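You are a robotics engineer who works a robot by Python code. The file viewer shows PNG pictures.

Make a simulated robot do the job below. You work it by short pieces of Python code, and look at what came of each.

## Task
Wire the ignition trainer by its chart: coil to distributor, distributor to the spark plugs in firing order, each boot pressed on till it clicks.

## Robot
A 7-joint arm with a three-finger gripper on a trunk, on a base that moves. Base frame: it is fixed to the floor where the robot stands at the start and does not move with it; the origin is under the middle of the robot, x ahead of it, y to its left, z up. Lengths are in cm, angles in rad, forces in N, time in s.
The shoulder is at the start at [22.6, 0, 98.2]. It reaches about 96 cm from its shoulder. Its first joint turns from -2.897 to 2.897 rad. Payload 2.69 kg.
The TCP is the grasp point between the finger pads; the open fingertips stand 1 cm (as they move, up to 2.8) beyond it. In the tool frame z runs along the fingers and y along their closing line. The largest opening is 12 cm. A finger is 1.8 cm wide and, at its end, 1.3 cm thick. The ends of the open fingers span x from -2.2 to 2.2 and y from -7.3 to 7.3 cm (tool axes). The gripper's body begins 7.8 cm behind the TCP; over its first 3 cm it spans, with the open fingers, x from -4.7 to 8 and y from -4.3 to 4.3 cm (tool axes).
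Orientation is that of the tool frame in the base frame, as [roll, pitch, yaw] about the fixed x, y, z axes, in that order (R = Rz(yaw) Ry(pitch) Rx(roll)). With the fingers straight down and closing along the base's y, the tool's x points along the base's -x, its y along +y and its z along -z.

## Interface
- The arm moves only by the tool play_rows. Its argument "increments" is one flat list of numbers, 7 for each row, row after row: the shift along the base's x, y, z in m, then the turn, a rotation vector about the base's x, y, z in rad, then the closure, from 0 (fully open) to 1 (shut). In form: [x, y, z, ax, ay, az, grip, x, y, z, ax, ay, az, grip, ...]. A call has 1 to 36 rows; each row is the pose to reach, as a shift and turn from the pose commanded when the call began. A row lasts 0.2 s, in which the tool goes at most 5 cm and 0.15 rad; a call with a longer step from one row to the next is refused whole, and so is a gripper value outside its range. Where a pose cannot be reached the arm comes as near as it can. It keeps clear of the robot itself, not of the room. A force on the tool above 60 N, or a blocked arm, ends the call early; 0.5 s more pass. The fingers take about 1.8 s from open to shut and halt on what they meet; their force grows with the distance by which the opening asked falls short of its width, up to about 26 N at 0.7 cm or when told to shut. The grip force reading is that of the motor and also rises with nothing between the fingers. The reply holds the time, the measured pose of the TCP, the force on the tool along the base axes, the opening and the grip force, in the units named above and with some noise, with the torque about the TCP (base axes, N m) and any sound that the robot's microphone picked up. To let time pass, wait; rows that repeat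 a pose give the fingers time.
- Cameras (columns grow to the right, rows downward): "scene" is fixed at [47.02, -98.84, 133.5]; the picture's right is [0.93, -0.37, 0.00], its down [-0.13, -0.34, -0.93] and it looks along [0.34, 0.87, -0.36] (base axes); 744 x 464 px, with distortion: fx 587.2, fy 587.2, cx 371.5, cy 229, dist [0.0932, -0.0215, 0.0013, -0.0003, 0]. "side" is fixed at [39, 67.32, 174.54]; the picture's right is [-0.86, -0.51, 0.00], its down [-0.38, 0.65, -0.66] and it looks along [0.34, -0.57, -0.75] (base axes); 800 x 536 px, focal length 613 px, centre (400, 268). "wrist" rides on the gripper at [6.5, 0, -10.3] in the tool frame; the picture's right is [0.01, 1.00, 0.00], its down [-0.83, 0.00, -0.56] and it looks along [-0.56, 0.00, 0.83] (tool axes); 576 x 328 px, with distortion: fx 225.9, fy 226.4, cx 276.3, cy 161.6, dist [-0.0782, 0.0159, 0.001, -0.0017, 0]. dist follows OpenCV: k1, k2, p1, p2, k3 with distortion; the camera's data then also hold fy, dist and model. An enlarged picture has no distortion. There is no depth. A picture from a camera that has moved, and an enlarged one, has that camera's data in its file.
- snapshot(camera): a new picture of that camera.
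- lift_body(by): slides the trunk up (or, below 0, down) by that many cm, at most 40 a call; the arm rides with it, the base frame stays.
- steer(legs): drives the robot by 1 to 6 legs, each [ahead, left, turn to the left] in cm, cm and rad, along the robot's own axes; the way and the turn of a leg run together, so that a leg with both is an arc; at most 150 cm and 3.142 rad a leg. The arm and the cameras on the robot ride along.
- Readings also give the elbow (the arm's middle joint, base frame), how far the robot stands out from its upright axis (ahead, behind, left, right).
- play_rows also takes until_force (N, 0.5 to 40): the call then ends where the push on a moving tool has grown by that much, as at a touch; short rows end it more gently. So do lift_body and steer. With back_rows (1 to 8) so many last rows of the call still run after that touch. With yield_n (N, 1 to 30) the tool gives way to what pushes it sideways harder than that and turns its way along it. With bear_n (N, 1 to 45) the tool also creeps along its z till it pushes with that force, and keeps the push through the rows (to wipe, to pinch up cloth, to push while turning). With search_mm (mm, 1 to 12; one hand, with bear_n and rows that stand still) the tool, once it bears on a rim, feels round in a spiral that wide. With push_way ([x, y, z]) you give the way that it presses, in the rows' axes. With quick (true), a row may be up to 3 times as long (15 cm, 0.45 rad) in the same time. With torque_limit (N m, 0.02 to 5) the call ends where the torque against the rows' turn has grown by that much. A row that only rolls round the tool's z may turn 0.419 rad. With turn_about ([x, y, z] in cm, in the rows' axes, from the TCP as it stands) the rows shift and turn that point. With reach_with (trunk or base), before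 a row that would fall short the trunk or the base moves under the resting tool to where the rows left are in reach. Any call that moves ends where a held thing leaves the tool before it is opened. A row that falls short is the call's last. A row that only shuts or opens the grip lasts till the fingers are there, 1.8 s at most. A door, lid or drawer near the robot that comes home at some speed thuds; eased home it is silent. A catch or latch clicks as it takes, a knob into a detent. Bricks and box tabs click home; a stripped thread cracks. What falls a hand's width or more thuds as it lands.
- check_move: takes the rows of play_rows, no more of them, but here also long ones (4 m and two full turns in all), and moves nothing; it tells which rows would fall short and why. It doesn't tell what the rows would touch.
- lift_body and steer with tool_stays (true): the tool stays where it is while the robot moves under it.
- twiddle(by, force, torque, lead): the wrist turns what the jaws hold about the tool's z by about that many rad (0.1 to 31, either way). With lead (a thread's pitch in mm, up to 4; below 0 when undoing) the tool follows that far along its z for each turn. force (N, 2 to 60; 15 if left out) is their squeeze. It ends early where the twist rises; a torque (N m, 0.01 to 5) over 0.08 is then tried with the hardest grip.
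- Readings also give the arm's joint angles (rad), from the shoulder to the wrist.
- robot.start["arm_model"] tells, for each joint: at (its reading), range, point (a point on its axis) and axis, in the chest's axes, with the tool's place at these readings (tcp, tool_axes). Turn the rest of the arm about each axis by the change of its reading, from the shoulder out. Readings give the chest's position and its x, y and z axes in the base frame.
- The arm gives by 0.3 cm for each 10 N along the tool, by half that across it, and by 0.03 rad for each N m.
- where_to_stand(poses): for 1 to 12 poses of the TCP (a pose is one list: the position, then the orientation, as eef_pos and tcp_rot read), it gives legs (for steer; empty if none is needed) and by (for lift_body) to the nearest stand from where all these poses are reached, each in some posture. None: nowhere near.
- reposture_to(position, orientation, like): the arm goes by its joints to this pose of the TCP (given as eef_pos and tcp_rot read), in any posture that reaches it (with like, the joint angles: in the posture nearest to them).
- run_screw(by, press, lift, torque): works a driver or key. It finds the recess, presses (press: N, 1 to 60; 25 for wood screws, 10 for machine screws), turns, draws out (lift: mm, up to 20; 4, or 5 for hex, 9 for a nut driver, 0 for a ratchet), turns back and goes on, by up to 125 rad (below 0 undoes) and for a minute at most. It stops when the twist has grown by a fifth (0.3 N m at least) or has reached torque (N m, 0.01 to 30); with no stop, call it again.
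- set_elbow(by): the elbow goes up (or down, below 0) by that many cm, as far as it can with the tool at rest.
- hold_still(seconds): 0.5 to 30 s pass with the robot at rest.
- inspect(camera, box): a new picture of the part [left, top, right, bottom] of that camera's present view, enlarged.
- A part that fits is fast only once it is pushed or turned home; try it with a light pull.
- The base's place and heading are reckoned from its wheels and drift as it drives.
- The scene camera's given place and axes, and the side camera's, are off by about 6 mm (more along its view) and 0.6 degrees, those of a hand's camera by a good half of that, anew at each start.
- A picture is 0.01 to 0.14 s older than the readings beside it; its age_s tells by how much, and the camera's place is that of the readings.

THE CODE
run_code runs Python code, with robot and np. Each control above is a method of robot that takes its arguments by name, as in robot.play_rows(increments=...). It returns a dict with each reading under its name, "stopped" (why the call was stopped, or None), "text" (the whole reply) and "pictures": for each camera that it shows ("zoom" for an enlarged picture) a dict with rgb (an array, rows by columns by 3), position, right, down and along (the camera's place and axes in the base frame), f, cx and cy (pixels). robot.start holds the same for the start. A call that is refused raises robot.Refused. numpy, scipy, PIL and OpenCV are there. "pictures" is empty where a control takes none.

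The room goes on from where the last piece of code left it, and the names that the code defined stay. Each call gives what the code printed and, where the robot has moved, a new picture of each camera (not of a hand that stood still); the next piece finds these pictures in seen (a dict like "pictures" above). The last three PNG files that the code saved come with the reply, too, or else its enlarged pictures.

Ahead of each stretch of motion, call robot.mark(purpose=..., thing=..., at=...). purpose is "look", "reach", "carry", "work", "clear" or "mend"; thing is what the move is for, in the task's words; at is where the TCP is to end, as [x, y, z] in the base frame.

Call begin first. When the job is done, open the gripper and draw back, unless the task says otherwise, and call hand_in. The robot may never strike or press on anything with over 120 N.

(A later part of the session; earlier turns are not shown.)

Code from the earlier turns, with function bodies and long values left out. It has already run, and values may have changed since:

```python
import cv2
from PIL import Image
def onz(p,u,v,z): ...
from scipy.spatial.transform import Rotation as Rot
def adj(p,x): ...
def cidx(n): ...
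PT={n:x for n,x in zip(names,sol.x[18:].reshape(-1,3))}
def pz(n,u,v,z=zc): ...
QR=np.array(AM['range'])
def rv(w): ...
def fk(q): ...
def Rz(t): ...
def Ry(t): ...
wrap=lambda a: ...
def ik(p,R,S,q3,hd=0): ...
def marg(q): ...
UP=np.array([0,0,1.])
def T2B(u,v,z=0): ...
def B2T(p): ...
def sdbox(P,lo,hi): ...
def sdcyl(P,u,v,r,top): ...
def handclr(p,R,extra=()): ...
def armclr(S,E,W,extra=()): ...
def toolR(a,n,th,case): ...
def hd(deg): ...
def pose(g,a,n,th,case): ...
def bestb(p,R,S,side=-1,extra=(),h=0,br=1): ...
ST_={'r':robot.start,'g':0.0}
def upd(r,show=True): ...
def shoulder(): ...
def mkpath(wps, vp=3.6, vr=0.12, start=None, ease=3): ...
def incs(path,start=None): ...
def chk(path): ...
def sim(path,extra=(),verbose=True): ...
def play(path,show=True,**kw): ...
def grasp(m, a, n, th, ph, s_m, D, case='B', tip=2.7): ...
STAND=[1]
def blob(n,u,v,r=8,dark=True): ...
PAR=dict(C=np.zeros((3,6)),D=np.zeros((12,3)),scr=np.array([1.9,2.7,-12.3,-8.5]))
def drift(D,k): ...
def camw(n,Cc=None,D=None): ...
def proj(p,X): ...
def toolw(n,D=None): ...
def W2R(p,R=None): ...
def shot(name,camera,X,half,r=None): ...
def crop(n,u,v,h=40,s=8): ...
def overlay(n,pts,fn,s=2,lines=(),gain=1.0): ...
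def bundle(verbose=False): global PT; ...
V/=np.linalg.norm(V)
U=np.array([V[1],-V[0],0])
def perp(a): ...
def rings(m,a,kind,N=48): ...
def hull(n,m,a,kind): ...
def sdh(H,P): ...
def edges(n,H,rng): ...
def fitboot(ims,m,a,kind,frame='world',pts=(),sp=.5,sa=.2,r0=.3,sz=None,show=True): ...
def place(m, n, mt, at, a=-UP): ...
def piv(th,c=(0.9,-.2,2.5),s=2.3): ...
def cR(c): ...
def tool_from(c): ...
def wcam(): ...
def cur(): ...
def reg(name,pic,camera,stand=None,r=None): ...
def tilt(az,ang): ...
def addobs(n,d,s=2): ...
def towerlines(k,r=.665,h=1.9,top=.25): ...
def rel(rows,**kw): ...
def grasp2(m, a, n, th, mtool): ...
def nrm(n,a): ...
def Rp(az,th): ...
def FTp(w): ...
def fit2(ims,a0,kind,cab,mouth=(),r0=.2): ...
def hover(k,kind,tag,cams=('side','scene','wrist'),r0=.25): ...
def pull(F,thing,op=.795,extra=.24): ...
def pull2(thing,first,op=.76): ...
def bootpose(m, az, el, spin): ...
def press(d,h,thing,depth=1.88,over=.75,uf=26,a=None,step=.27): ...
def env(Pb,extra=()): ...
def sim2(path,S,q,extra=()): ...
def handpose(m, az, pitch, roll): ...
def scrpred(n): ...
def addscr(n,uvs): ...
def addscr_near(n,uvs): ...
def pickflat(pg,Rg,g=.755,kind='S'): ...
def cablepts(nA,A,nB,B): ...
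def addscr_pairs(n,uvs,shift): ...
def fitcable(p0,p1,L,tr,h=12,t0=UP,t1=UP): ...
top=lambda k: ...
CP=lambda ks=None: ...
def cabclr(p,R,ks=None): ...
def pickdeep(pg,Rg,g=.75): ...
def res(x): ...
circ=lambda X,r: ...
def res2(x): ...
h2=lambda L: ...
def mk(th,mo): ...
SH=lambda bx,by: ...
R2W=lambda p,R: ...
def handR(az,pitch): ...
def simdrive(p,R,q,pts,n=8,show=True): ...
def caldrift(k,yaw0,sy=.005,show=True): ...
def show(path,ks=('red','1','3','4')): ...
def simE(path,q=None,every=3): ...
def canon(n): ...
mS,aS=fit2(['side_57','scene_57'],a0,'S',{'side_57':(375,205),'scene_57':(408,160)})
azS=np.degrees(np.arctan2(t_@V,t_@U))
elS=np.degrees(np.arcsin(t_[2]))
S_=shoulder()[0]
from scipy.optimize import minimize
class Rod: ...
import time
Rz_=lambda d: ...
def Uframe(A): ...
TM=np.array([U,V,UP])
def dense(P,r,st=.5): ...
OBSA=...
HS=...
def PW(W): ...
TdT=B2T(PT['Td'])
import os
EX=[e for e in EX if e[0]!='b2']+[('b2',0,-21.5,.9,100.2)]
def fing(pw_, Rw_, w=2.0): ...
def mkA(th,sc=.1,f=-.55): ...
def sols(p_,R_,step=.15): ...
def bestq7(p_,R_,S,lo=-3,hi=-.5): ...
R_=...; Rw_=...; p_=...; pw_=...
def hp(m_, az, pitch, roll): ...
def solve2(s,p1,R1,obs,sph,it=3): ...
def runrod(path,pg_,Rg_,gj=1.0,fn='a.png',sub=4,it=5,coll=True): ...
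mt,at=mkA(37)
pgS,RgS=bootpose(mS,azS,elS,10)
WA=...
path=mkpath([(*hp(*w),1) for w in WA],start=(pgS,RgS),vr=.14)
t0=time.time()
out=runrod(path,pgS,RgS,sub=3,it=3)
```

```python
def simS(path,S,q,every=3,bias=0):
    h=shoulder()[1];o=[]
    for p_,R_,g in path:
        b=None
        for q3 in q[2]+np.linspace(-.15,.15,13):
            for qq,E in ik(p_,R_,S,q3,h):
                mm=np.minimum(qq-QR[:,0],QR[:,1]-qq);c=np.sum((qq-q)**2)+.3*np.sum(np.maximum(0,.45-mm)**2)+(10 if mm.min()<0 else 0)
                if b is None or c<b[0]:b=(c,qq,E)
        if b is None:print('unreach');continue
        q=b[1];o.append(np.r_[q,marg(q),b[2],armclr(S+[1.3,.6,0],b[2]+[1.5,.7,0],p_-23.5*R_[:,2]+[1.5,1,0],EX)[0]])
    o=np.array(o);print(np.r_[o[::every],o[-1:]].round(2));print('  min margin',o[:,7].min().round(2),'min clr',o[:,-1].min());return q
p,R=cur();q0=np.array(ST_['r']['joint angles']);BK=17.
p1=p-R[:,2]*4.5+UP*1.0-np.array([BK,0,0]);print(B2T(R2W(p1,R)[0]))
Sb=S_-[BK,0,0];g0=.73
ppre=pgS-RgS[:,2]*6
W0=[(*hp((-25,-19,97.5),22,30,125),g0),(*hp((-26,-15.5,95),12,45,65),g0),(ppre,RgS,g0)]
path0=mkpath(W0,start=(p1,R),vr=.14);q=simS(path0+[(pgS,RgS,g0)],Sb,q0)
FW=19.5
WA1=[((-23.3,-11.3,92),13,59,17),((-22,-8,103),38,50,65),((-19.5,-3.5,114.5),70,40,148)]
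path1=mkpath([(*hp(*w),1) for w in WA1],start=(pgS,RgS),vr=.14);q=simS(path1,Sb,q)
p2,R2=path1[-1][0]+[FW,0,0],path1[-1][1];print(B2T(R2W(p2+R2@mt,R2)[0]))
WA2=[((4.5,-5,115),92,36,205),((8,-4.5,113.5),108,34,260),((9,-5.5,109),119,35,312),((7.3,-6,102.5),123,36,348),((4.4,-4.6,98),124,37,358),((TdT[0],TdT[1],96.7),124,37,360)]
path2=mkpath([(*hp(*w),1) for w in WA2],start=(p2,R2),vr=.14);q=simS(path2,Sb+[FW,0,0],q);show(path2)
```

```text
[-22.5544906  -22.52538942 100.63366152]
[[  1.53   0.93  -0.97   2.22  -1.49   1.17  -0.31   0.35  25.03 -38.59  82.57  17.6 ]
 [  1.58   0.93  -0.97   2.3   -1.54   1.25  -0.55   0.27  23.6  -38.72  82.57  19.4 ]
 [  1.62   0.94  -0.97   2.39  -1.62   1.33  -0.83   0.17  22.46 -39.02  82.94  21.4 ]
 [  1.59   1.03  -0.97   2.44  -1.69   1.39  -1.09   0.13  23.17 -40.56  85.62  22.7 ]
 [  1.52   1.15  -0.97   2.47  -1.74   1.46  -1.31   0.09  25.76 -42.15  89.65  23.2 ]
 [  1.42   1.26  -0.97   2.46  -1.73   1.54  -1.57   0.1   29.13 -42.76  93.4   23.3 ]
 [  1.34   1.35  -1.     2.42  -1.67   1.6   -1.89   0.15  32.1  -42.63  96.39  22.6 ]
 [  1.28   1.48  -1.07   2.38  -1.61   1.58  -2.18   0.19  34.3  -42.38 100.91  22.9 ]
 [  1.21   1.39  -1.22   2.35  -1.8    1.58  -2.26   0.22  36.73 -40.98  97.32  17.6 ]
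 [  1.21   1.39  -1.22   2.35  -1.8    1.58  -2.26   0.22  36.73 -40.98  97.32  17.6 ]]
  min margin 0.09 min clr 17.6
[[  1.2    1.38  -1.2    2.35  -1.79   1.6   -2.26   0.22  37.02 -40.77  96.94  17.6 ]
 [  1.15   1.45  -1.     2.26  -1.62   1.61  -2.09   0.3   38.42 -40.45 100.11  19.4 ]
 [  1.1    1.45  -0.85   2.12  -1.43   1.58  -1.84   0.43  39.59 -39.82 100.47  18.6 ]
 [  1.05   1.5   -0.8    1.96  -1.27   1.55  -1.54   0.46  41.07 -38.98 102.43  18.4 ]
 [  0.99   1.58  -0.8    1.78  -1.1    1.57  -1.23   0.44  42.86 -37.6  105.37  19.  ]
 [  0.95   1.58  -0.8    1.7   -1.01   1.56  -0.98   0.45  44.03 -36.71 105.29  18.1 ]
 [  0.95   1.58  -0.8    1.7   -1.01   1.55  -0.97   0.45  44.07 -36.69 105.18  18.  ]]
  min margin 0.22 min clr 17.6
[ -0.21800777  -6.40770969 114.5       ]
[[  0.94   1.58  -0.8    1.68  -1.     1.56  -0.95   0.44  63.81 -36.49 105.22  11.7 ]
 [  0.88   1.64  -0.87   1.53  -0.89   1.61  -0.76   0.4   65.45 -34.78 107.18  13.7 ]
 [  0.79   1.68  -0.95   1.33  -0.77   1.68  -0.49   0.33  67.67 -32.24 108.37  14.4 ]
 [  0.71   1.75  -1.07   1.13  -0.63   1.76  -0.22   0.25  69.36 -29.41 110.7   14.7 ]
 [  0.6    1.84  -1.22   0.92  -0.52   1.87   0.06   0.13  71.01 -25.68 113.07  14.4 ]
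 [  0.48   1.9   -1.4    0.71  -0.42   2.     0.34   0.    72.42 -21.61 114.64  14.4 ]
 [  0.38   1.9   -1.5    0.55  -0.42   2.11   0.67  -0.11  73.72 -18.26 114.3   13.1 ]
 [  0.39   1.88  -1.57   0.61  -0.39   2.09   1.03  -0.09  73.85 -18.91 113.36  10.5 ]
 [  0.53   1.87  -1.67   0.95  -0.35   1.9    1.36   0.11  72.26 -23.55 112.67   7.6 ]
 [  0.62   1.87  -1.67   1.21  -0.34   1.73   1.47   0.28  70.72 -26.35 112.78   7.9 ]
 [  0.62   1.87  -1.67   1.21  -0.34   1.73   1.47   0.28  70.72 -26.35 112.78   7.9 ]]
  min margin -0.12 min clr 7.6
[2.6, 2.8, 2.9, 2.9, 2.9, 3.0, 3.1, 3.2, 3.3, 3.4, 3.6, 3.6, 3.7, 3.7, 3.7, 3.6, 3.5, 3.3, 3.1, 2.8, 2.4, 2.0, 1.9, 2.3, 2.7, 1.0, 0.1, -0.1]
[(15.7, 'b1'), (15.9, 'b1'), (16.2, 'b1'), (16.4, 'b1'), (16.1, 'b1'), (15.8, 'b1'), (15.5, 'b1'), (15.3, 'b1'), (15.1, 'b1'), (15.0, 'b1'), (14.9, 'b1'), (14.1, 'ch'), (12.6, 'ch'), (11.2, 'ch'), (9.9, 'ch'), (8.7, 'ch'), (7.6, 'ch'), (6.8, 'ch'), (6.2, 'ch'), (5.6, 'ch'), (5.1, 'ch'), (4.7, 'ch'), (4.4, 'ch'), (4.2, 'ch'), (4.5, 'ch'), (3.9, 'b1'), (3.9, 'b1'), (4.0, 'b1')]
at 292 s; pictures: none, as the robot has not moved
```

```python
FW=22;BK=18.;Sb=S_-[BK,0,0];FW=23
p1=p-R[:,2]*4.5+UP*1.0-np.array([BK,0,0])
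W0=[(*hp((-24.5,-19,97.5),22,32,125),g0),(*hp((-25.3,-15.3,95),12,47,65),g0),(ppre,RgS,g0)]
path0=mkpath(W0,start=(p1,R),vr=.14);q=simS(path0+[(pgS,RgS,g0)],Sb,q0,5)
WA1=[((-23.3,-11.3,92),13,59,17),((-23,-8,103),38,50,65),((-22,-3,114),70,38,150)]
path1=mkpath([(*hp(*w),1) for w in WA1],start=(pgS,RgS),vr=.14);q1=simS(path1,Sb,q,5)
p2,R2=path1[-1][0]+[FW,0,0],path1[-1][1];print(B2T(R2W(p2+R2@mt,R2)[0]))
WA2=[((4.5,-6,114.2),88,32,205),((7,-6,112.5),101,30,260),((7.7,-6.5,108),111,31,312),((6.8,-6.5,102),119,34,346),((4.2,-4.8,97.6),124,36.5,358),((TdT[0],TdT[1],96.6),124,37,360)]
path2=mkpath([(*hp(*w),1) for w in WA2],start=(p2,R2),vr=.14);q=simS(path2,Sb+[FW,0,0],q1);show(path2)
drv=[(path1[-1][0]+[FW*f,0,0],R2,1) for f in np.linspace(.2,1,5)];show(drv)
out=runrod(path1+drv+path2,pgS,RgS,sub=3,it=3);os.remove('a.png');os.remove('b.png')
```

```text
[[  1.53   0.93  -0.97   2.21  -1.49   1.17  -0.31   0.35  24.07 -38.61  82.62  18.2 ]
 [  1.57   0.97  -0.97   2.33  -1.6    1.3   -0.72   0.24  22.85 -39.53  83.87  21.  ]
 [  1.51   1.11  -0.97   2.4   -1.73   1.43  -1.14   0.17  24.88 -41.59  88.33  22.7 ]
 [  1.35   1.28  -0.97   2.4   -1.75   1.58  -1.57   0.16  30.47 -42.28  93.88  22.6 ]
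 [  1.28   1.47  -1.07   2.35  -1.63   1.56  -2.1    0.22  33.19 -42.4  100.57  23.3 ]
 [  1.21   1.44  -1.25   2.32  -1.79   1.53  -2.27   0.25  35.89 -41.1   98.79  18.1 ]]
  min margin 0.15 min clr 18.1
[[  1.2    1.42  -1.22   2.31  -1.78   1.55  -2.26   0.25  36.17 -40.91  98.38  18.3 ]
 [  1.13   1.48  -0.9    2.15  -1.47   1.56  -1.93   0.42  37.79 -40.32 101.3   20.6 ]
 [  1.08   1.55  -0.82   1.92  -1.16   1.5   -1.43   0.51  39.19 -39.48 104.3   21.1 ]
 [  1.02   1.57  -0.82   1.77  -0.96   1.49  -0.95   0.52  41.21 -38.12 104.82  19.8 ]
 [  1.01   1.56  -0.82   1.77  -0.96   1.48  -0.93   0.52  41.24 -38.11 104.65  19.7 ]]
  min margin 0.25 min clr 18.3
[  0.74286263  -6.4296063  114.        ]
[[  1.01   1.56  -0.82   1.77  -0.96   1.49  -0.91   0.52  64.44 -37.97 104.63  11.1 ]
 [  0.98   1.61  -0.9    1.65  -0.84   1.51  -0.72   0.5   65.39 -37.13 106.07  12.6 ]
 [  0.93   1.63  -0.97   1.52  -0.71   1.54  -0.45   0.47  66.78 -35.91 106.68  13.2 ]
 [  0.88   1.67  -1.05   1.4   -0.6    1.59  -0.15   0.42  68.12 -34.49 107.84  13.8 ]
 [  0.83   1.74  -1.15   1.27  -0.5    1.66   0.16   0.35  69.3  -32.78 109.86  13.6 ]
 [  0.78   1.82  -1.3    1.16  -0.37   1.72   0.45   0.28  70.15 -30.88 112.41  14.  ]
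 [  0.72   1.85  -1.4    1.08  -0.33   1.79   0.78   0.22  71.33 -29.07 113.04  13.  ]
 [  0.69   1.87  -1.52   1.06  -0.28   1.82   1.1    0.19  71.95 -27.99 113.41  11.9 ]
 [  0.65   1.89  -1.67   1.14  -0.3    1.8    1.36   0.21  72.65 -26.86 113.48   8.1 ]
 [  0.69   1.9   -1.67   1.34  -0.31   1.66   1.48   0.26  71.67 -28.17 113.8    7.8 ]
 [  0.69   1.9   -1.67   1.34  -0.31   1.66   1.48   0.26  71.67 -28.17 113.8    7.8 ]]
  min margin 0.17 min clr 7.5
[2.1, 2.2, 2.3, 2.2, 2.2, 2.1, 2.1, 2.1, 2.0, 2.0, 1.9, 1.8, 1.8, 1.8, 1.7, 1.6, 1.5, 1.4, 1.3, 1.1, 0.9, 1.0, 1.6, 2.5, 2.3, 1.1, 0.2, -0.1]
[(14.9, 'b1'), (15.0, 'b1'), (15.2, 'b1'), (15.4, 'b1'), (14.9, 'b1'), (14.5, 'b1'), (14.1, 'b1'), (13.8, 'b1'), (13.4, 'b1'), (13.2, 'b1'), (12.9, 'b1'), (12.8, 'b1'), (12.6, 'b1'), (12.3, 'ch'), (11.2, 'ch'), (10.2, 'ch'), (9.3, 'ch'), (8.5, 'ch'), (7.9, 'ch'), (7.2, 'ch'), (6.6, 'ch'), (6.1, 'ch'), (5.5, 'ch'), (4.8, 'ch'), (4.6, 'ch'), (3.6, 'b1'), (3.8, 'b1'), (4.0, 'b1')]
[8.7, 4.6, 1.9, 1.8, 2.0]
[(21.7, 'b1'), (19.0, 'b1'), (17.1, 'b1'), (16.2, 'b1'), (14.8, 'b1')]
cable-hand [2.5, 2.5, 2.5, 2.5, 2.5, 2.5, 2.5, 2.5, 2.5, 2.4, 2.4, 2.4, 2.3, 2.3, 2.2, 2.2, 2.2, 2.1, 2.0, 1.2, 0.3, 0.3, 0.3, 0.3, 0.3, 0.7, 0.5, 0.5, 0.4, 0.9, 1.5, 2.2, 2.8, 2.8, 2.9, 2.9, 2.8, 2.8, 2.8, 2.7, 2.7, 2.7, 2.6, 2.6, 2.6, 2.5, 2.5, 2.4, 2.3, 2.3]
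twist [-5, 0, 2, 4, 9, 15, 24, -55, -48, -27, 7, 18, 24, 28, 37, 46, 74] end err 0.1
at 292 s; pictures: none, as the robot has not moved
```

```python
p,R=cur()
robot.mark(purpose='clear',thing='long boot of the plug 2 lead',at=[float(x) for x in p-R[:,2]*4.5+UP*1.0])
r=play(mkpath([(p-R[:,2]*4.5+UP*1.0,R,.75)],vp=2,ease=2))
robot.mark(purpose='reach',thing='short boot of the plug 2 lead',at=[float(x) for x in pgS])
r=upd(robot.steer(legs=[[-18,-3,0]]));print(r['robot x, y, heading'])
STAND[0]=8;PAR['D'][8]=PAR['D'][7]
p,R=cur();pw,Rw=R2W(p,R)
shot('side_59h','side',pw-Rw[:,2]*8,60);shot('scene_59h','scene',pw-Rw[:,2]*8,62)
overlay('side_59h',[x for s,x in scrpred('side_59h')],'a.png');overlay('scene_59h',[x for s,x in scrpred('scene_59h')],'b.png')
```

```text
{'clock': 293.5, 'stopped': None, 'eef_pos': [84.66, -18.84, 100.73], 'tcp_rot': [3.079, -1.264, 0.767], 'ft_force': [1.0, 0.1, 0.3], 'moment': [-0.01, -0.04, 0.0], 'width': 2.91, 'finger_force': 0.0, 'joint angles': [1.538, 0.942, -0.977, 2.211, -1.484, 1.148, -0.295], 'elbow': [42.0, -38.81, 82.73]}
  >> ["joints allow a turn about the tool's z of: [3.316, -2.618]"]
{'clock': 295.3, 'stopped': None, 'eef_pos': [66.78, -21.63, 100.83], 'tcp_rot': [3.081, -1.265, 0.766], 'ft_force': [0.2, 0.1, 0.0], 'moment': [0.0, 0.03, -0.02], 'width': 2.91, 'finger_force': 0.2, 'joint angles': [1.538, 0.942, -0.977, 2.21, -1.482, 1.15, -0.297], 'elbow': [23.87, -41.39, 82.89]}
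[-1.97, -10.65, -0.017]
at 295 s; pictures: scene, wrist, side, a.png, b.png
```

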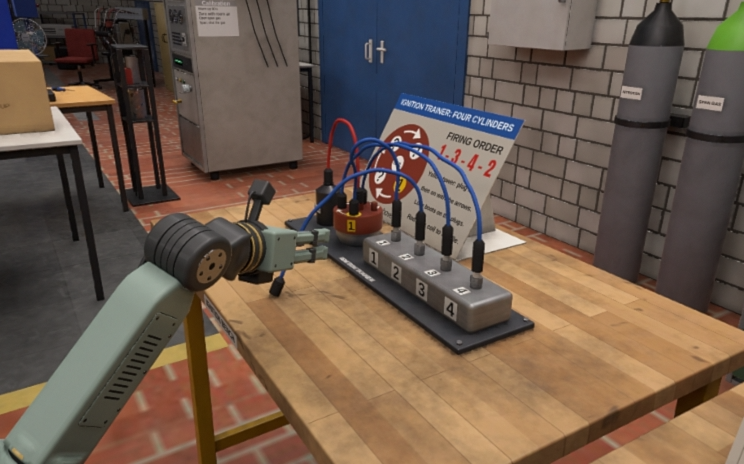

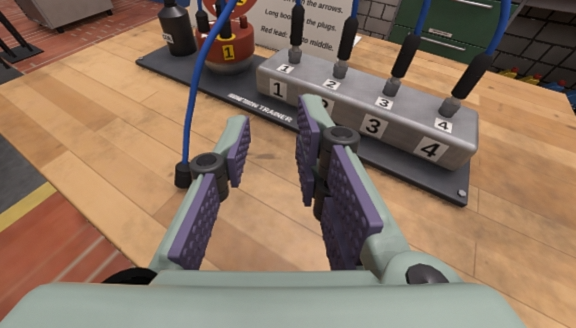

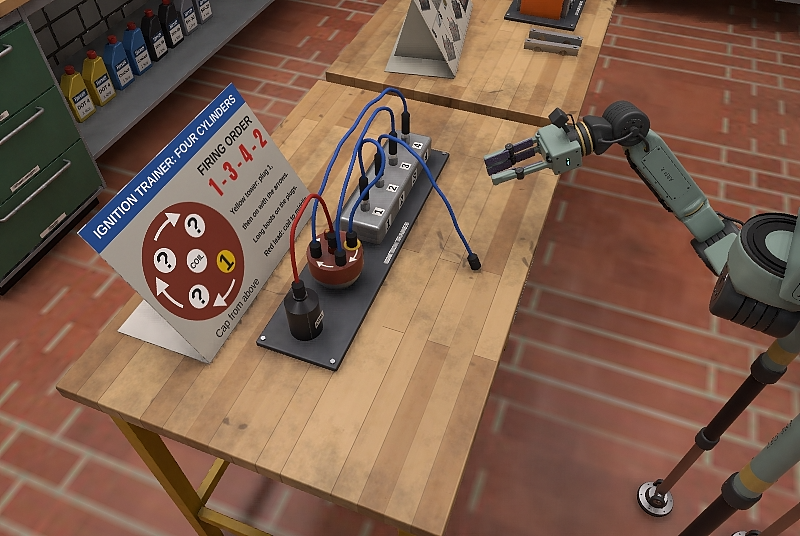

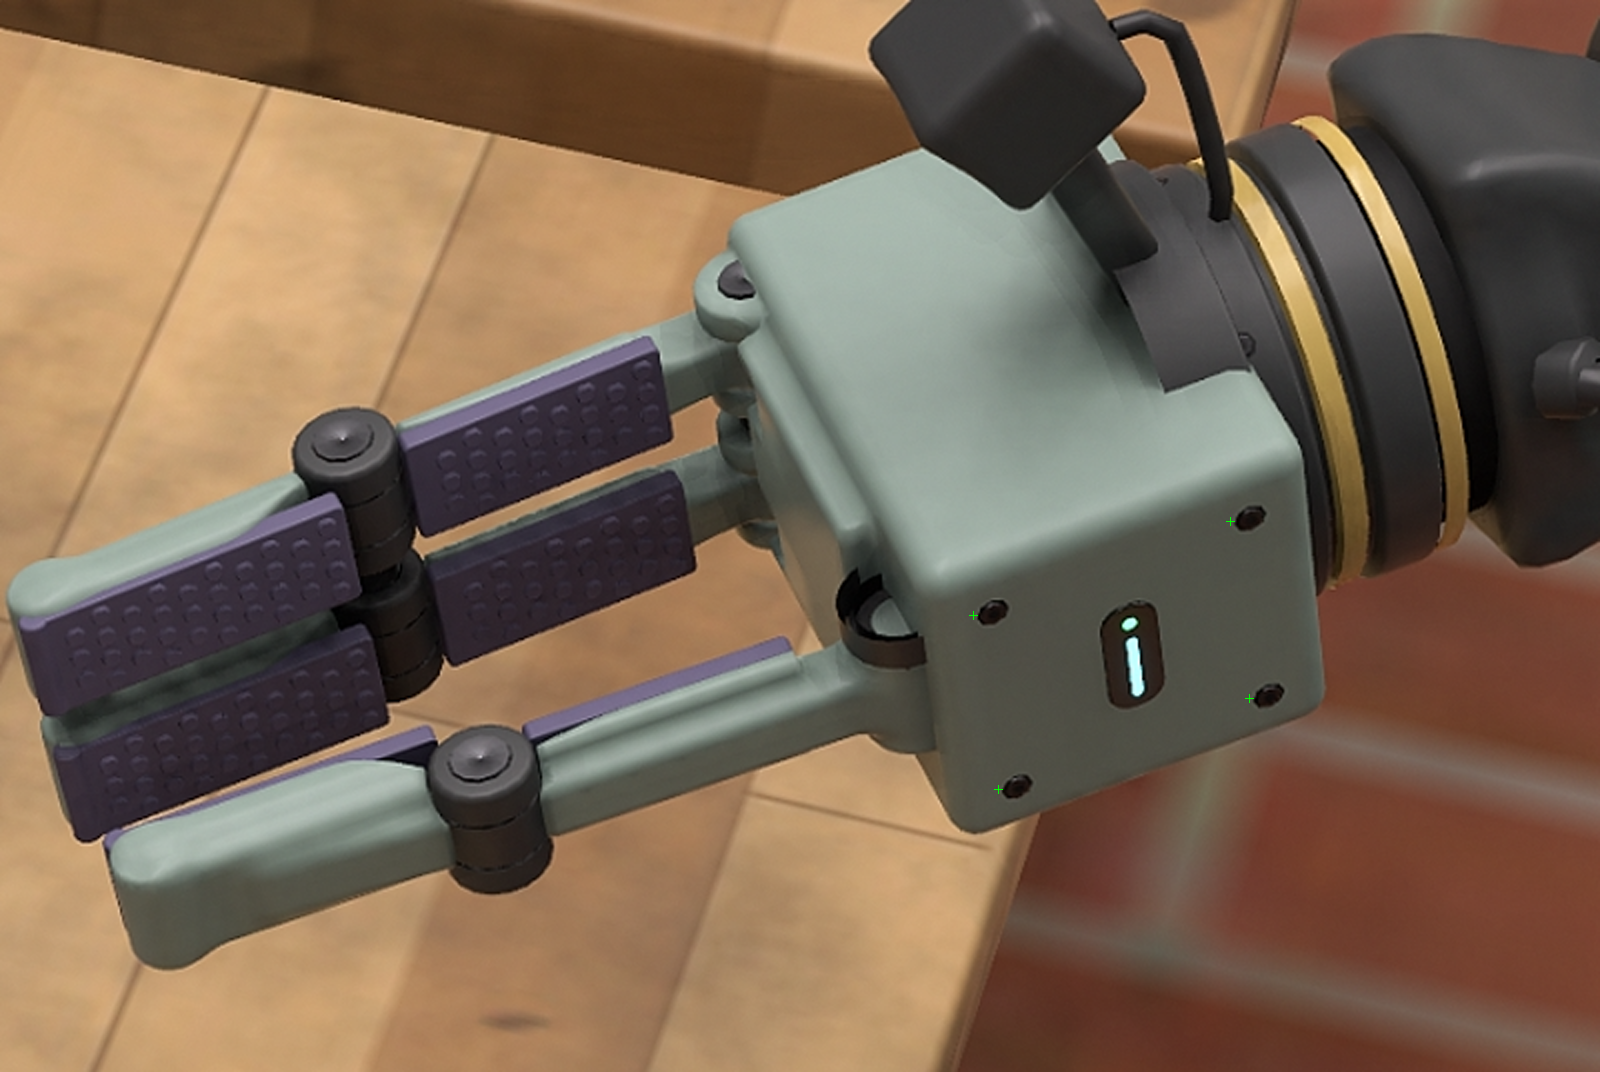

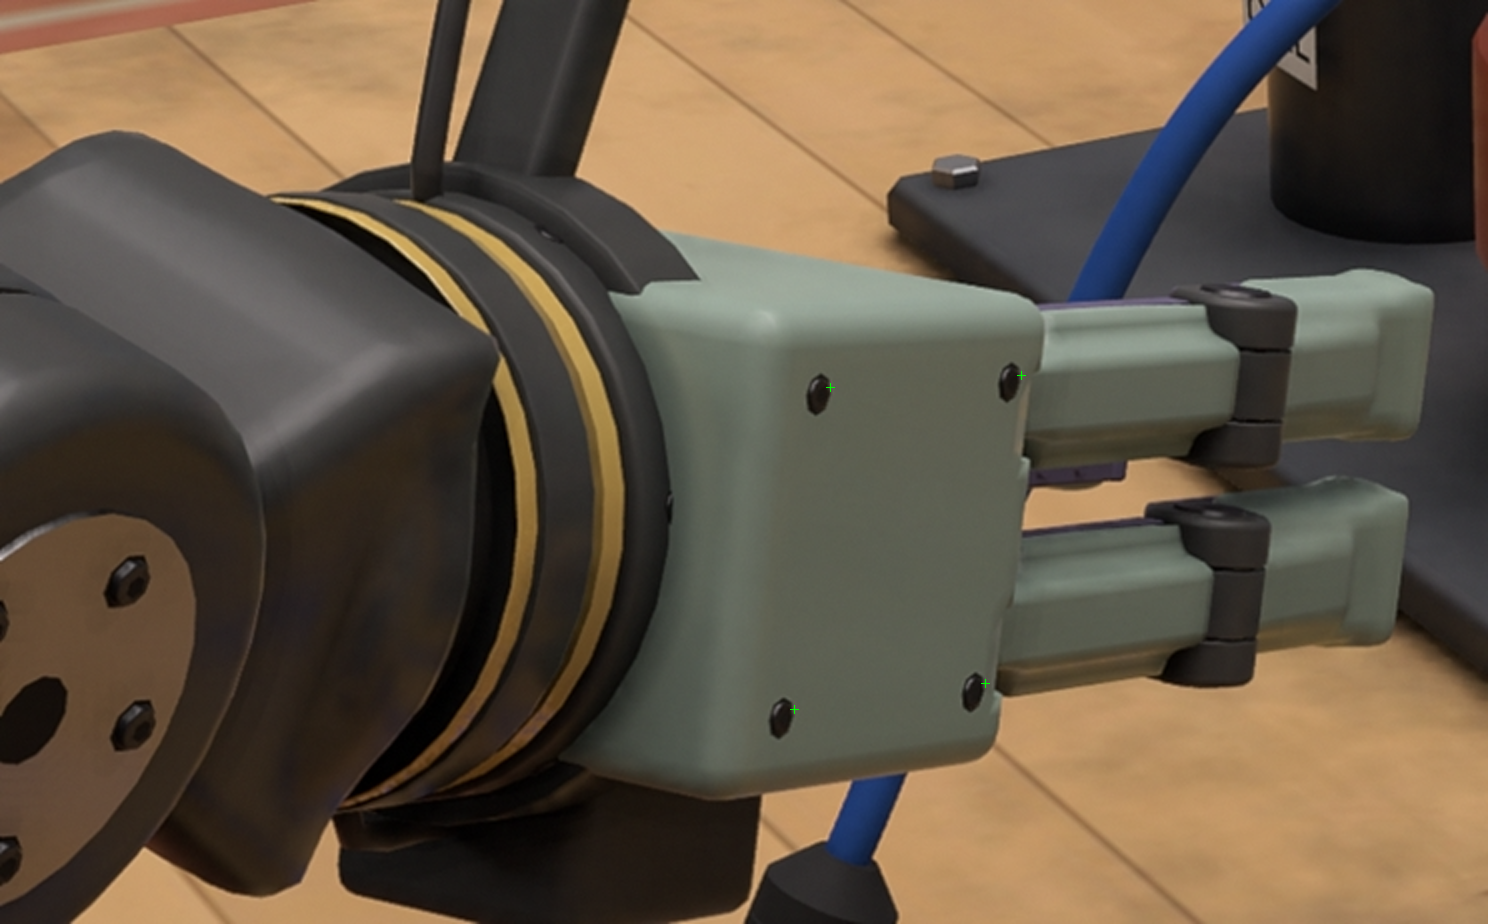

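```python
addscr_pairs('side_59h',h2([(993,612),(1251,517),(1017,786),(1269,694)]),(9.7,-2))
addscr_pairs('scene_59h',h2([(818,394),(1009,382),(781,718),(973,692)]),(-6,3.7))
caldrift(8,.015,.004)
shot('side_59','side',mS-aS*1.6,50);shot('scene_59','scene',mS-aS*1.6,50);shot('wrist_59','wrist',mS-aS*1.6,50)
mS,aS=fitboot(['side_59','scene_59'],mS,aS,'S',r0=.15);t_=-aS;azS=np.degrees(np.arctan2(t_@V,t_@U));elS=np.degrees(np.arcsin(t_[2]));print(azS,elS)
overlay('wrist_59',[],'a.png',lines=rings(mS,aS,'S'),gain=1.2)
mt,at=mkA(37,.15,-.55);print(mt,at)
pgS,RgS=bootpose(mS,azS,elS,10);ppre=pgS-RgS[:,2]*5.5;g0=.73
W0=[(*hp((-24.5,-19.5,97.5),22,32,125),g0),(*hp((-25.2,-15.3,95),12,47,65),g0),(ppre,RgS,g0)]
path0=mkpath(W0,vr=.14);q=simS(path0+[(pgS,RgS,g0)],shoulder()[0],np.array(ST_['r']['joint angles']),5);print(chk(path0+[(pgS,RgS,g0)]))
c2=np.array([[-22.46,-12.15,89.3],[-18.6,-12.6,97.9],[-15,-13.9,102.9],[-10.5,-15.8,106.2],[-5.7,-18.4,107.5],[-1.5,-20.7,105],[0,-21.5,100.2]]);c2=dense(np.r_[B2T(mS)[None],c2],.5)
print([round(float((np.linalg.norm(B2T(R2W(p_,R_)[0]+HS[:,:3]@R2W(p_,R_)[1].T)[:,None]-c2[None,:,:3],axis=2)-HS[:,3:]).min()-.5),1) for p_,R_,g in path0])
```

```text
[0.94093764 1.08361727 0.01547357] [-0.1 -0.1 -0.2  0.  -0.  -0.1 -0.1  0.  -0.1  0.2 -0.1  0.1 -0.1  0.1 -0.1  0.1  0.1]
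   side_59 70 edge pts, rms cm 0.018
   scene_59 68 edge pts, rms cm 0.019
  mouth [66.11 -7.63 86.34] axis [-0.423 -0.019 -0.906]
-6.835353717697334 64.94128962687758
[1.98879706 0.         3.29952178] [0.79863551 0.         0.60181502]
[[  1.53   0.94  -0.98   2.21  -1.49   1.16  -0.31   0.35  24.09 -41.34  82.81  18.5 ]
 [  1.55   0.97  -0.98   2.35  -1.63   1.3   -0.68   0.21  23.63 -42.02  83.81  21.  ]
 [  1.45   1.12  -0.98   2.44  -1.78   1.44  -1.05   0.13  27.05 -43.95  88.58  22.1 ]
 [  1.27   1.29  -0.98   2.42  -1.78   1.6   -1.48   0.14  33.1  -44.14  94.41  21.6 ]
 [  1.22   1.51  -1.1    2.36  -1.65   1.54  -2.01   0.21  35.47 -44.14 102.07  23.  ]
 [  1.14   1.5   -1.28   2.32  -1.79   1.49  -2.17   0.24  38.03 -42.82 100.95  18.5 ]]
  min margin 0.12 min clr 18.5
['every row is in reach']
[10.0, 10.0, 10.0, 10.0, 9.9, 9.8, 9.7, 9.2, 8.6, 7.9, 7.1, 6.4, 5.8, 5.2, 4.7, 4.4, 4.0, 3.4, 2.9, 2.6, 2.4, 2.5, 2.5, 2.5]
at 295 s; pictures: scene, wrist, side, fit.png, a.png
```

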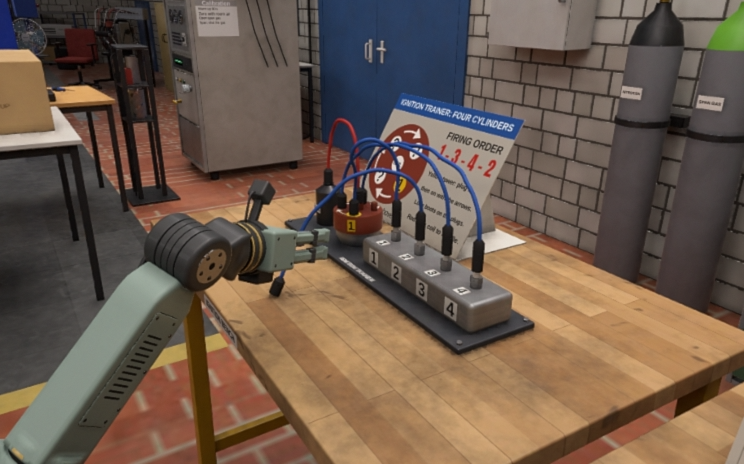

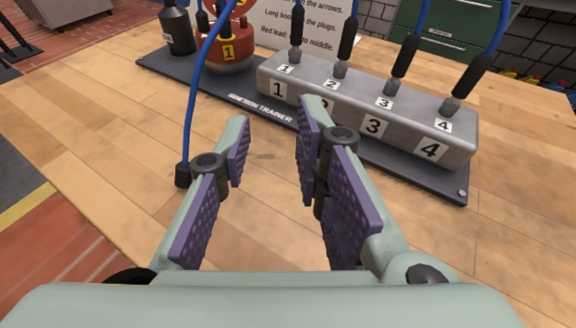

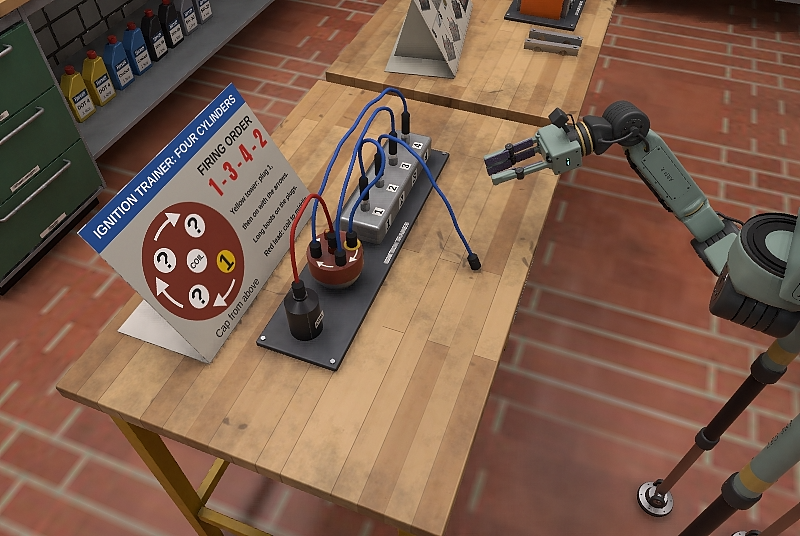

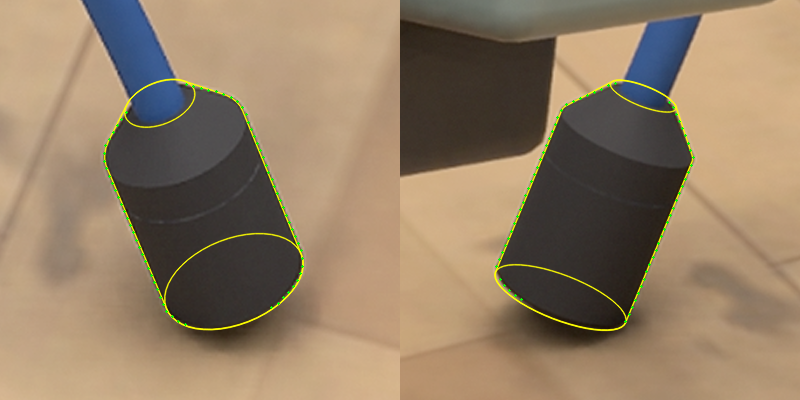

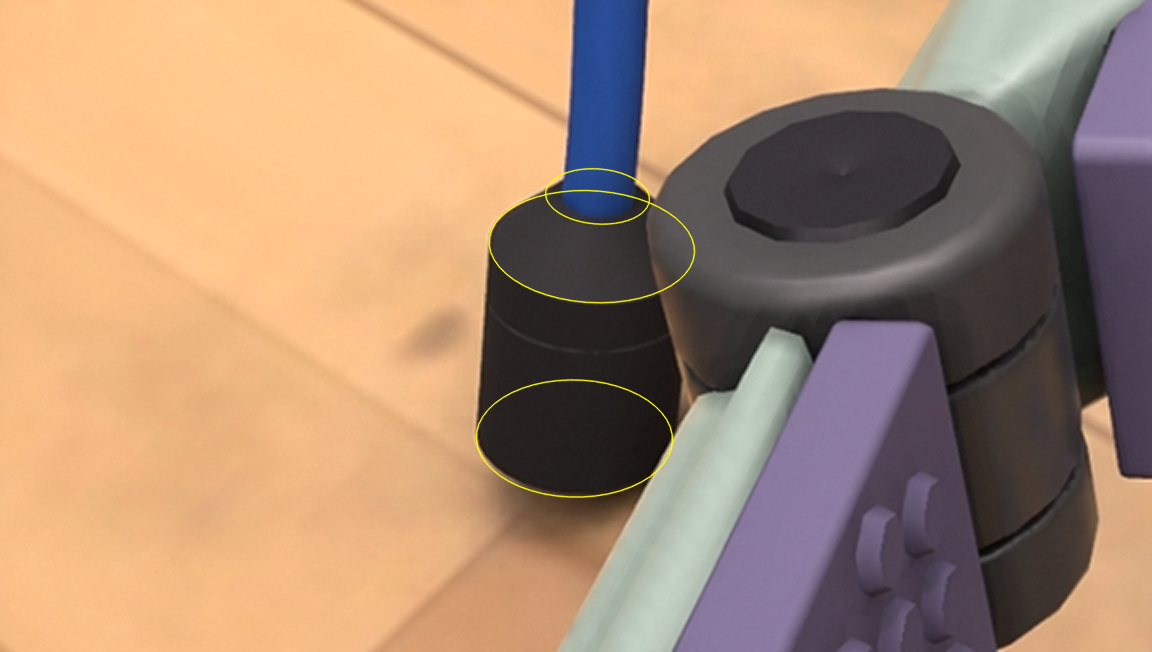

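```python
robot.mark(purpose='reach',thing='short boot of the plug 2 lead',at=[float(x) for x in pgS])
ppre=pgS-RgS[:,2]*4.5
W0=[(*hp((-24.5,-19.5,97.5),22,32,125),g0),(*hp((-25.2,-15.3,94.5),12,47,65),g0),(ppre,RgS,g0)]
path0=mkpath(W0,vr=.135);r=play(path0)
shot('wrist_60','wrist',mS-aS*1.6,75);shot('side_60','side',mS-aS*3,60)
overlay('wrist_60',[],'a.png',lines=rings(mS,aS,'S'),gain=1.2);overlay('side_60',[],'b.png',s=1,lines=rings(mS,aS,'S'),gain=1.2)
```

```text
{'clock': 300.5, 'stopped': None, 'eef_pos': [63.23, -9.41, 94.03], 'tcp_rot': [3.059, 0.494, -2.991], 'ft_force': [-0.1, -0.3, -0.5], 'moment': [-0.01, 0.0, -0.01], 'width': 3.22, 'finger_force': 0.1, 'joint angles': [1.208, 1.623, -1.194, 2.347, -1.635, 1.459, -2.162], 'elbow': [35.98, -44.13, 105.56]}
  >> ["joints allow a turn about the tool's z of: [5.236, -0.698]"]
at 300 s; pictures: scene, wrist, side, a.png, b.png
```

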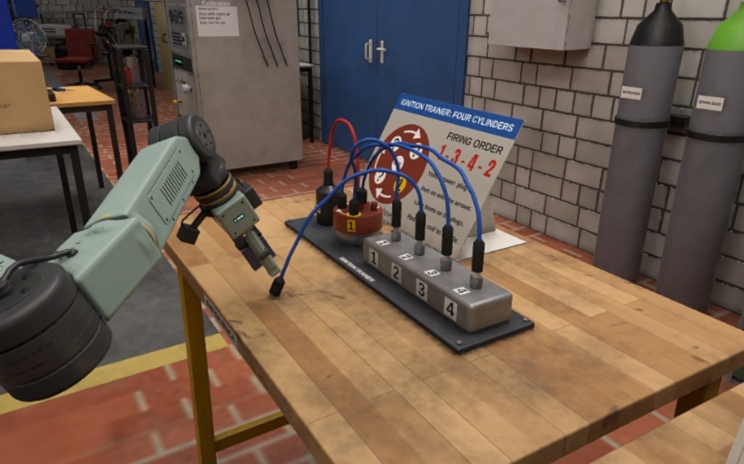

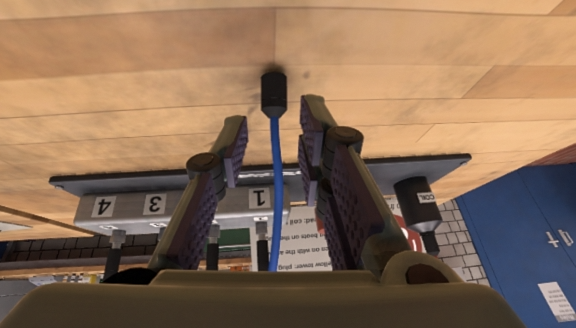

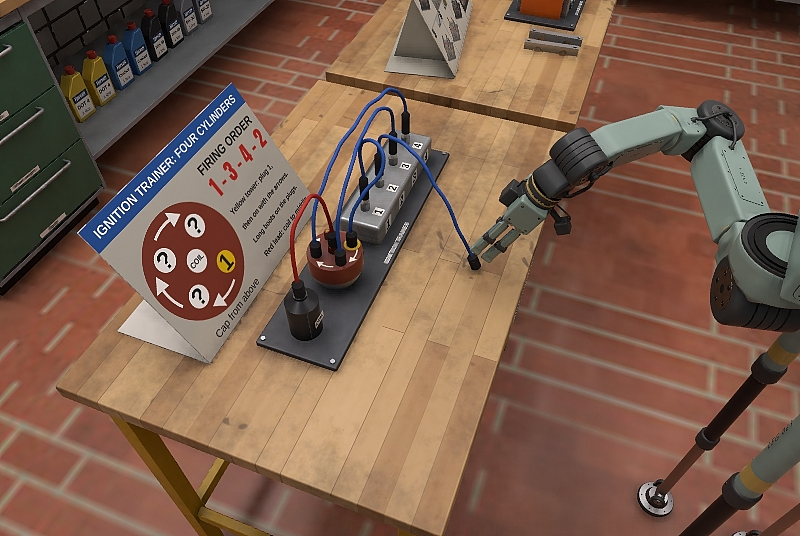

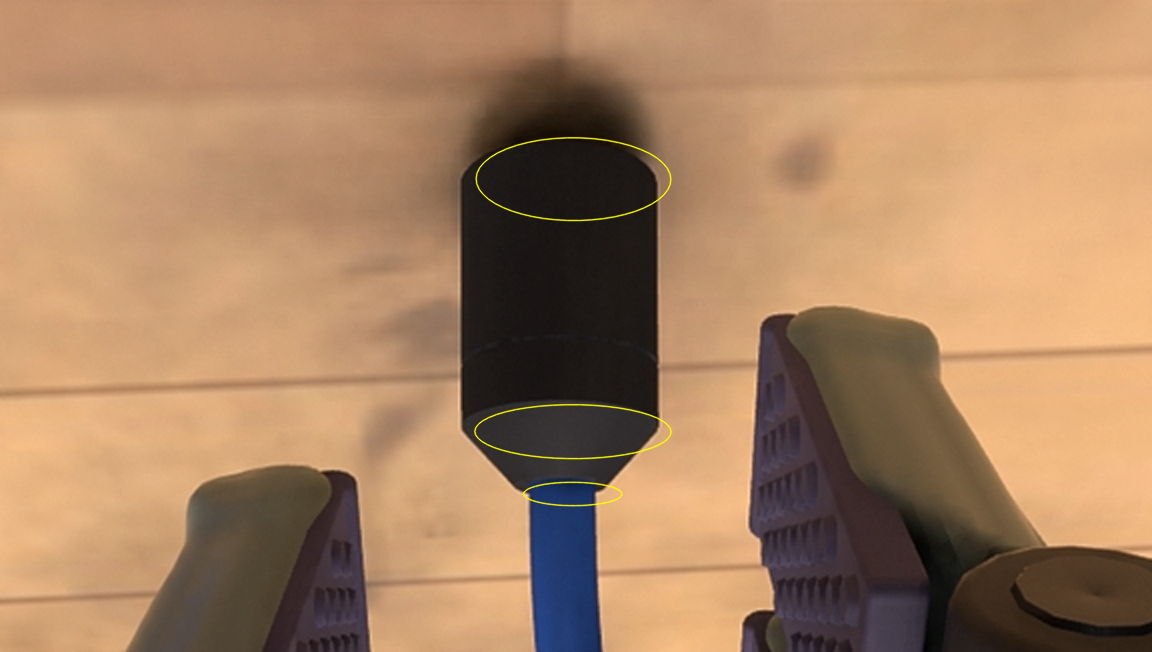

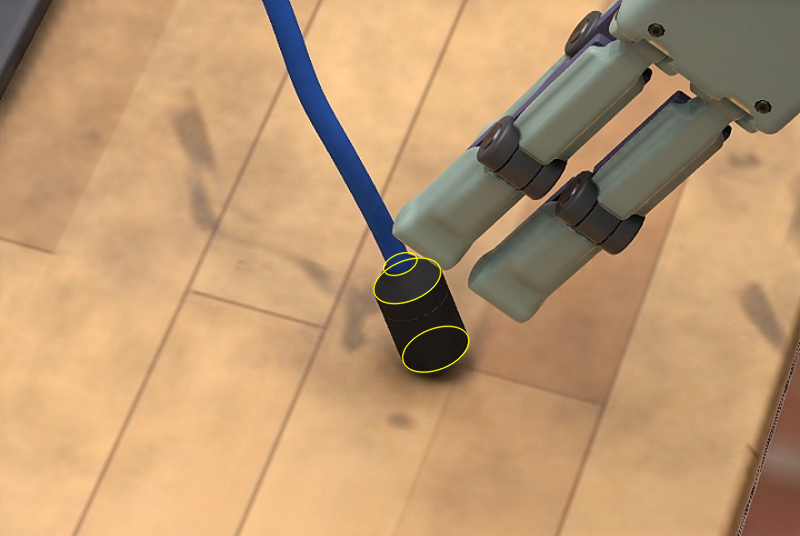

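```python
pg2=pgS-RgS[:,1]*.04
r=pickdeep(pg2,RgS,g=.74)
shot('wrist_61','wrist',mS-aS*1.6,75);shot('side_61','side',mS-aS*2,55);shot('scene_61','scene',mS-aS*2,55)
m,a=fitboot(['side_61','scene_61','wrist_61'],mS,aS,'S',r0=.15);pw,Rw=toolw('side_61');print((Rw.T@(m-pw)).round(2),(Rw.T@a).round(3),mt.round(2),at.round(3))
```

```text
{'clock': 301.9, 'stopped': None, 'eef_pos': [65.16, -8.82, 90.18], 'tcp_rot': [3.06, 0.49, -2.993], 'ft_force': [0.0, -0.9, 0.2], 'moment': [-0.01, -0.01, -0.02], 'width': 3.14, 'finger_force': 0.0, 'joint angles': [1.171, 1.576, -1.307, 2.327, -1.752, 1.421, -2.157], 'elbow': [37.34, -43.05, 103.67]}
  >> ["joints allow a turn about the tool's z of: [5.236, -0.873]"]
err [-0.13  0.11  0.11]
{'clock': 303.4, 'stopped': None, 'eef_pos': [65.17, -8.57, 90.22], 'tcp_rot': [3.06, 0.492, -2.993], 'ft_force': [0.0, 0.6, 1.0], 'moment': [0.02, 0.01, 0.0], 'width': 1.98, 'finger_force': 25.8, 'joint angles': [1.164, 1.578, -1.307, 2.325, -1.754, 1.421, -2.152], 'elbow': [37.56, -43.26, 103.55]}
  >> ['mean force: [-0.01, 0.2, 0.41]', "joints allow a turn about the tool's z of: [5.236, -0.873]"]
   side_61 9 edge pts, rms cm 0.025
   scene_61 1 edge pts, rms cm 0.041
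   wrist_61 45 edge pts, rms cm 0.023
  mouth [66.22 -7.64 86.14] axis [-0.368 -0.036 -0.929]
[ 1.93 -0.09  3.54] [ 0.764 -0.028  0.645] [1.99 0.   3.3 ] [0.799 0.    0.602]
at 303 s; pictures: scene, wrist, side, fit.png
```

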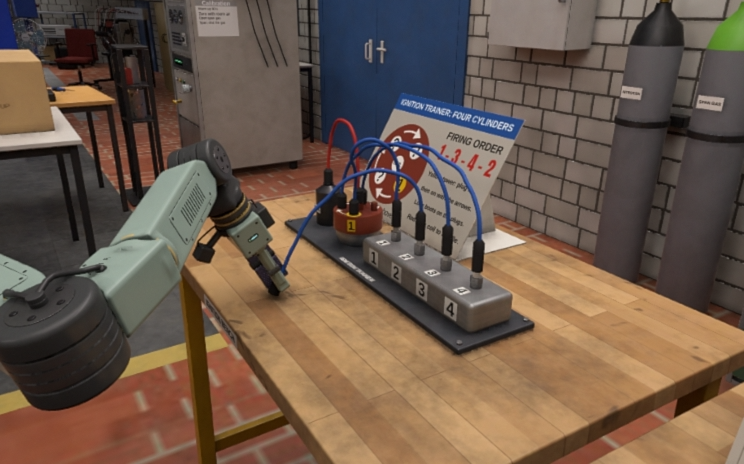

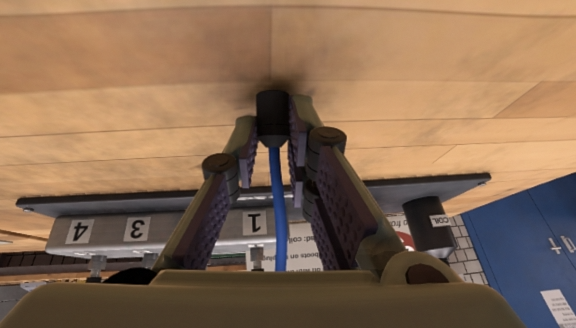

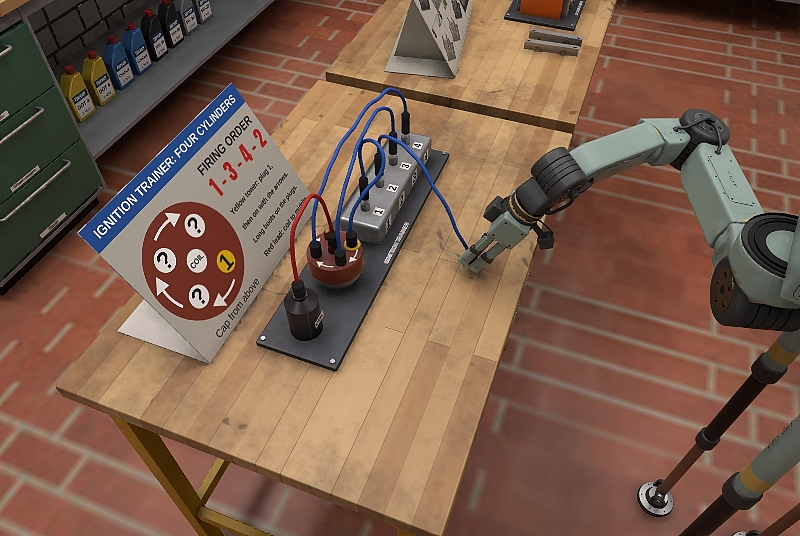

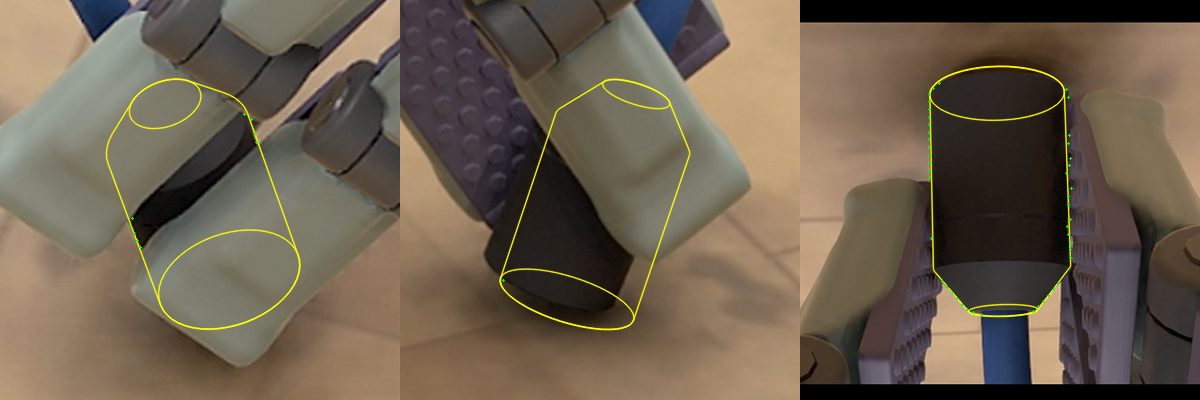

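```python
mt=np.array([1.99,-.04,3.3])
WA1=[((-23.3,-11.3,92),13,59,17),((-23,-8,103),38,50,65),((-22,-3.3,114.3),70,38,148)]
path1=mkpath([(*hp(*w),1) for w in WA1],vp=3.2,vr=.13);q1=simS(path1,shoulder()[0],np.array(ST_['r']['joint angles']),5);print(chk(path1))
robot.mark(purpose='carry',thing='short boot of the plug 2 lead over the other leads to the last tower',at=[float(x) for x in hp((TdT[0],TdT[1],96.6),124,37,360)[0]])
r=play(path1)
p,R=cur();pw,Rw=R2W(p,R)
shot('wrist_62','wrist',pw+Rw@(mt-at*1.6),75);shot('side_62','side',pw+Rw@(mt-at*1.6),55);shot('scene_62','scene',pw+Rw@(mt-at*1.6),55)
m,a=fitboot(['side_62','scene_62','wrist_62'],pw+Rw@mt,Rw@at,'S',r0=.2);pw,Rw=toolw('side_62');print((Rw.T@(m-pw)).round(2),(Rw.T@a).round(3))
```

```text
[[  1.17   1.6   -1.31   2.32  -1.74   1.4   -2.14   0.25  37.28 -43.2  104.38  19.9 ]
 [  1.13   1.58  -0.98   2.18  -1.47   1.46  -1.91   0.39  38.05 -42.76 104.7   22.7 ]
 [  1.07   1.58  -0.86   1.98  -1.21   1.45  -1.47   0.56  39.77 -41.71 105.07  21.5 ]
 [  1.     1.62  -0.86   1.78  -0.97   1.44  -1.02   0.54  41.76 -40.18 106.64  21.  ]
 [  0.99   1.61  -0.86   1.78  -0.95   1.43  -0.95   0.56  41.9  -40.14 106.12  20.5 ]]
  min margin 0.25 min clr 19.9
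['every row is in reach']
{'clock': 307.5, 'stopped': None, 'eef_pos': [65.81, -3.41, 115.11], 'tcp_rot': [2.541, -0.731, 2.168], 'ft_force': [-0.2, -0.4, -0.2], 'moment': [-0.05, -0.03, 0.02], 'width': 1.98, 'finger_force': 26.1, 'joint angles': [1.031, 1.656, -0.899, 1.78, -0.894, 1.379, -0.983], 'elbow': [41.0, -40.67, 107.99]}
  >> ["joints allow a turn about the tool's z of: [2.094, -2.269]"]
   side_62 54 edge pts, rms cm 0.017
   scene_62 22 edge pts, rms cm 0.013
   wrist_62 58 edge pts, rms cm 0.03
  mouth [ 66.45   1.35 114.52] axis [-0.29   0.939  0.183]
[ 2.03 -0.1   3.29] [ 0.818 -0.025  0.574]
at 307 s; pictures: scene, wrist, side, fit.png
```

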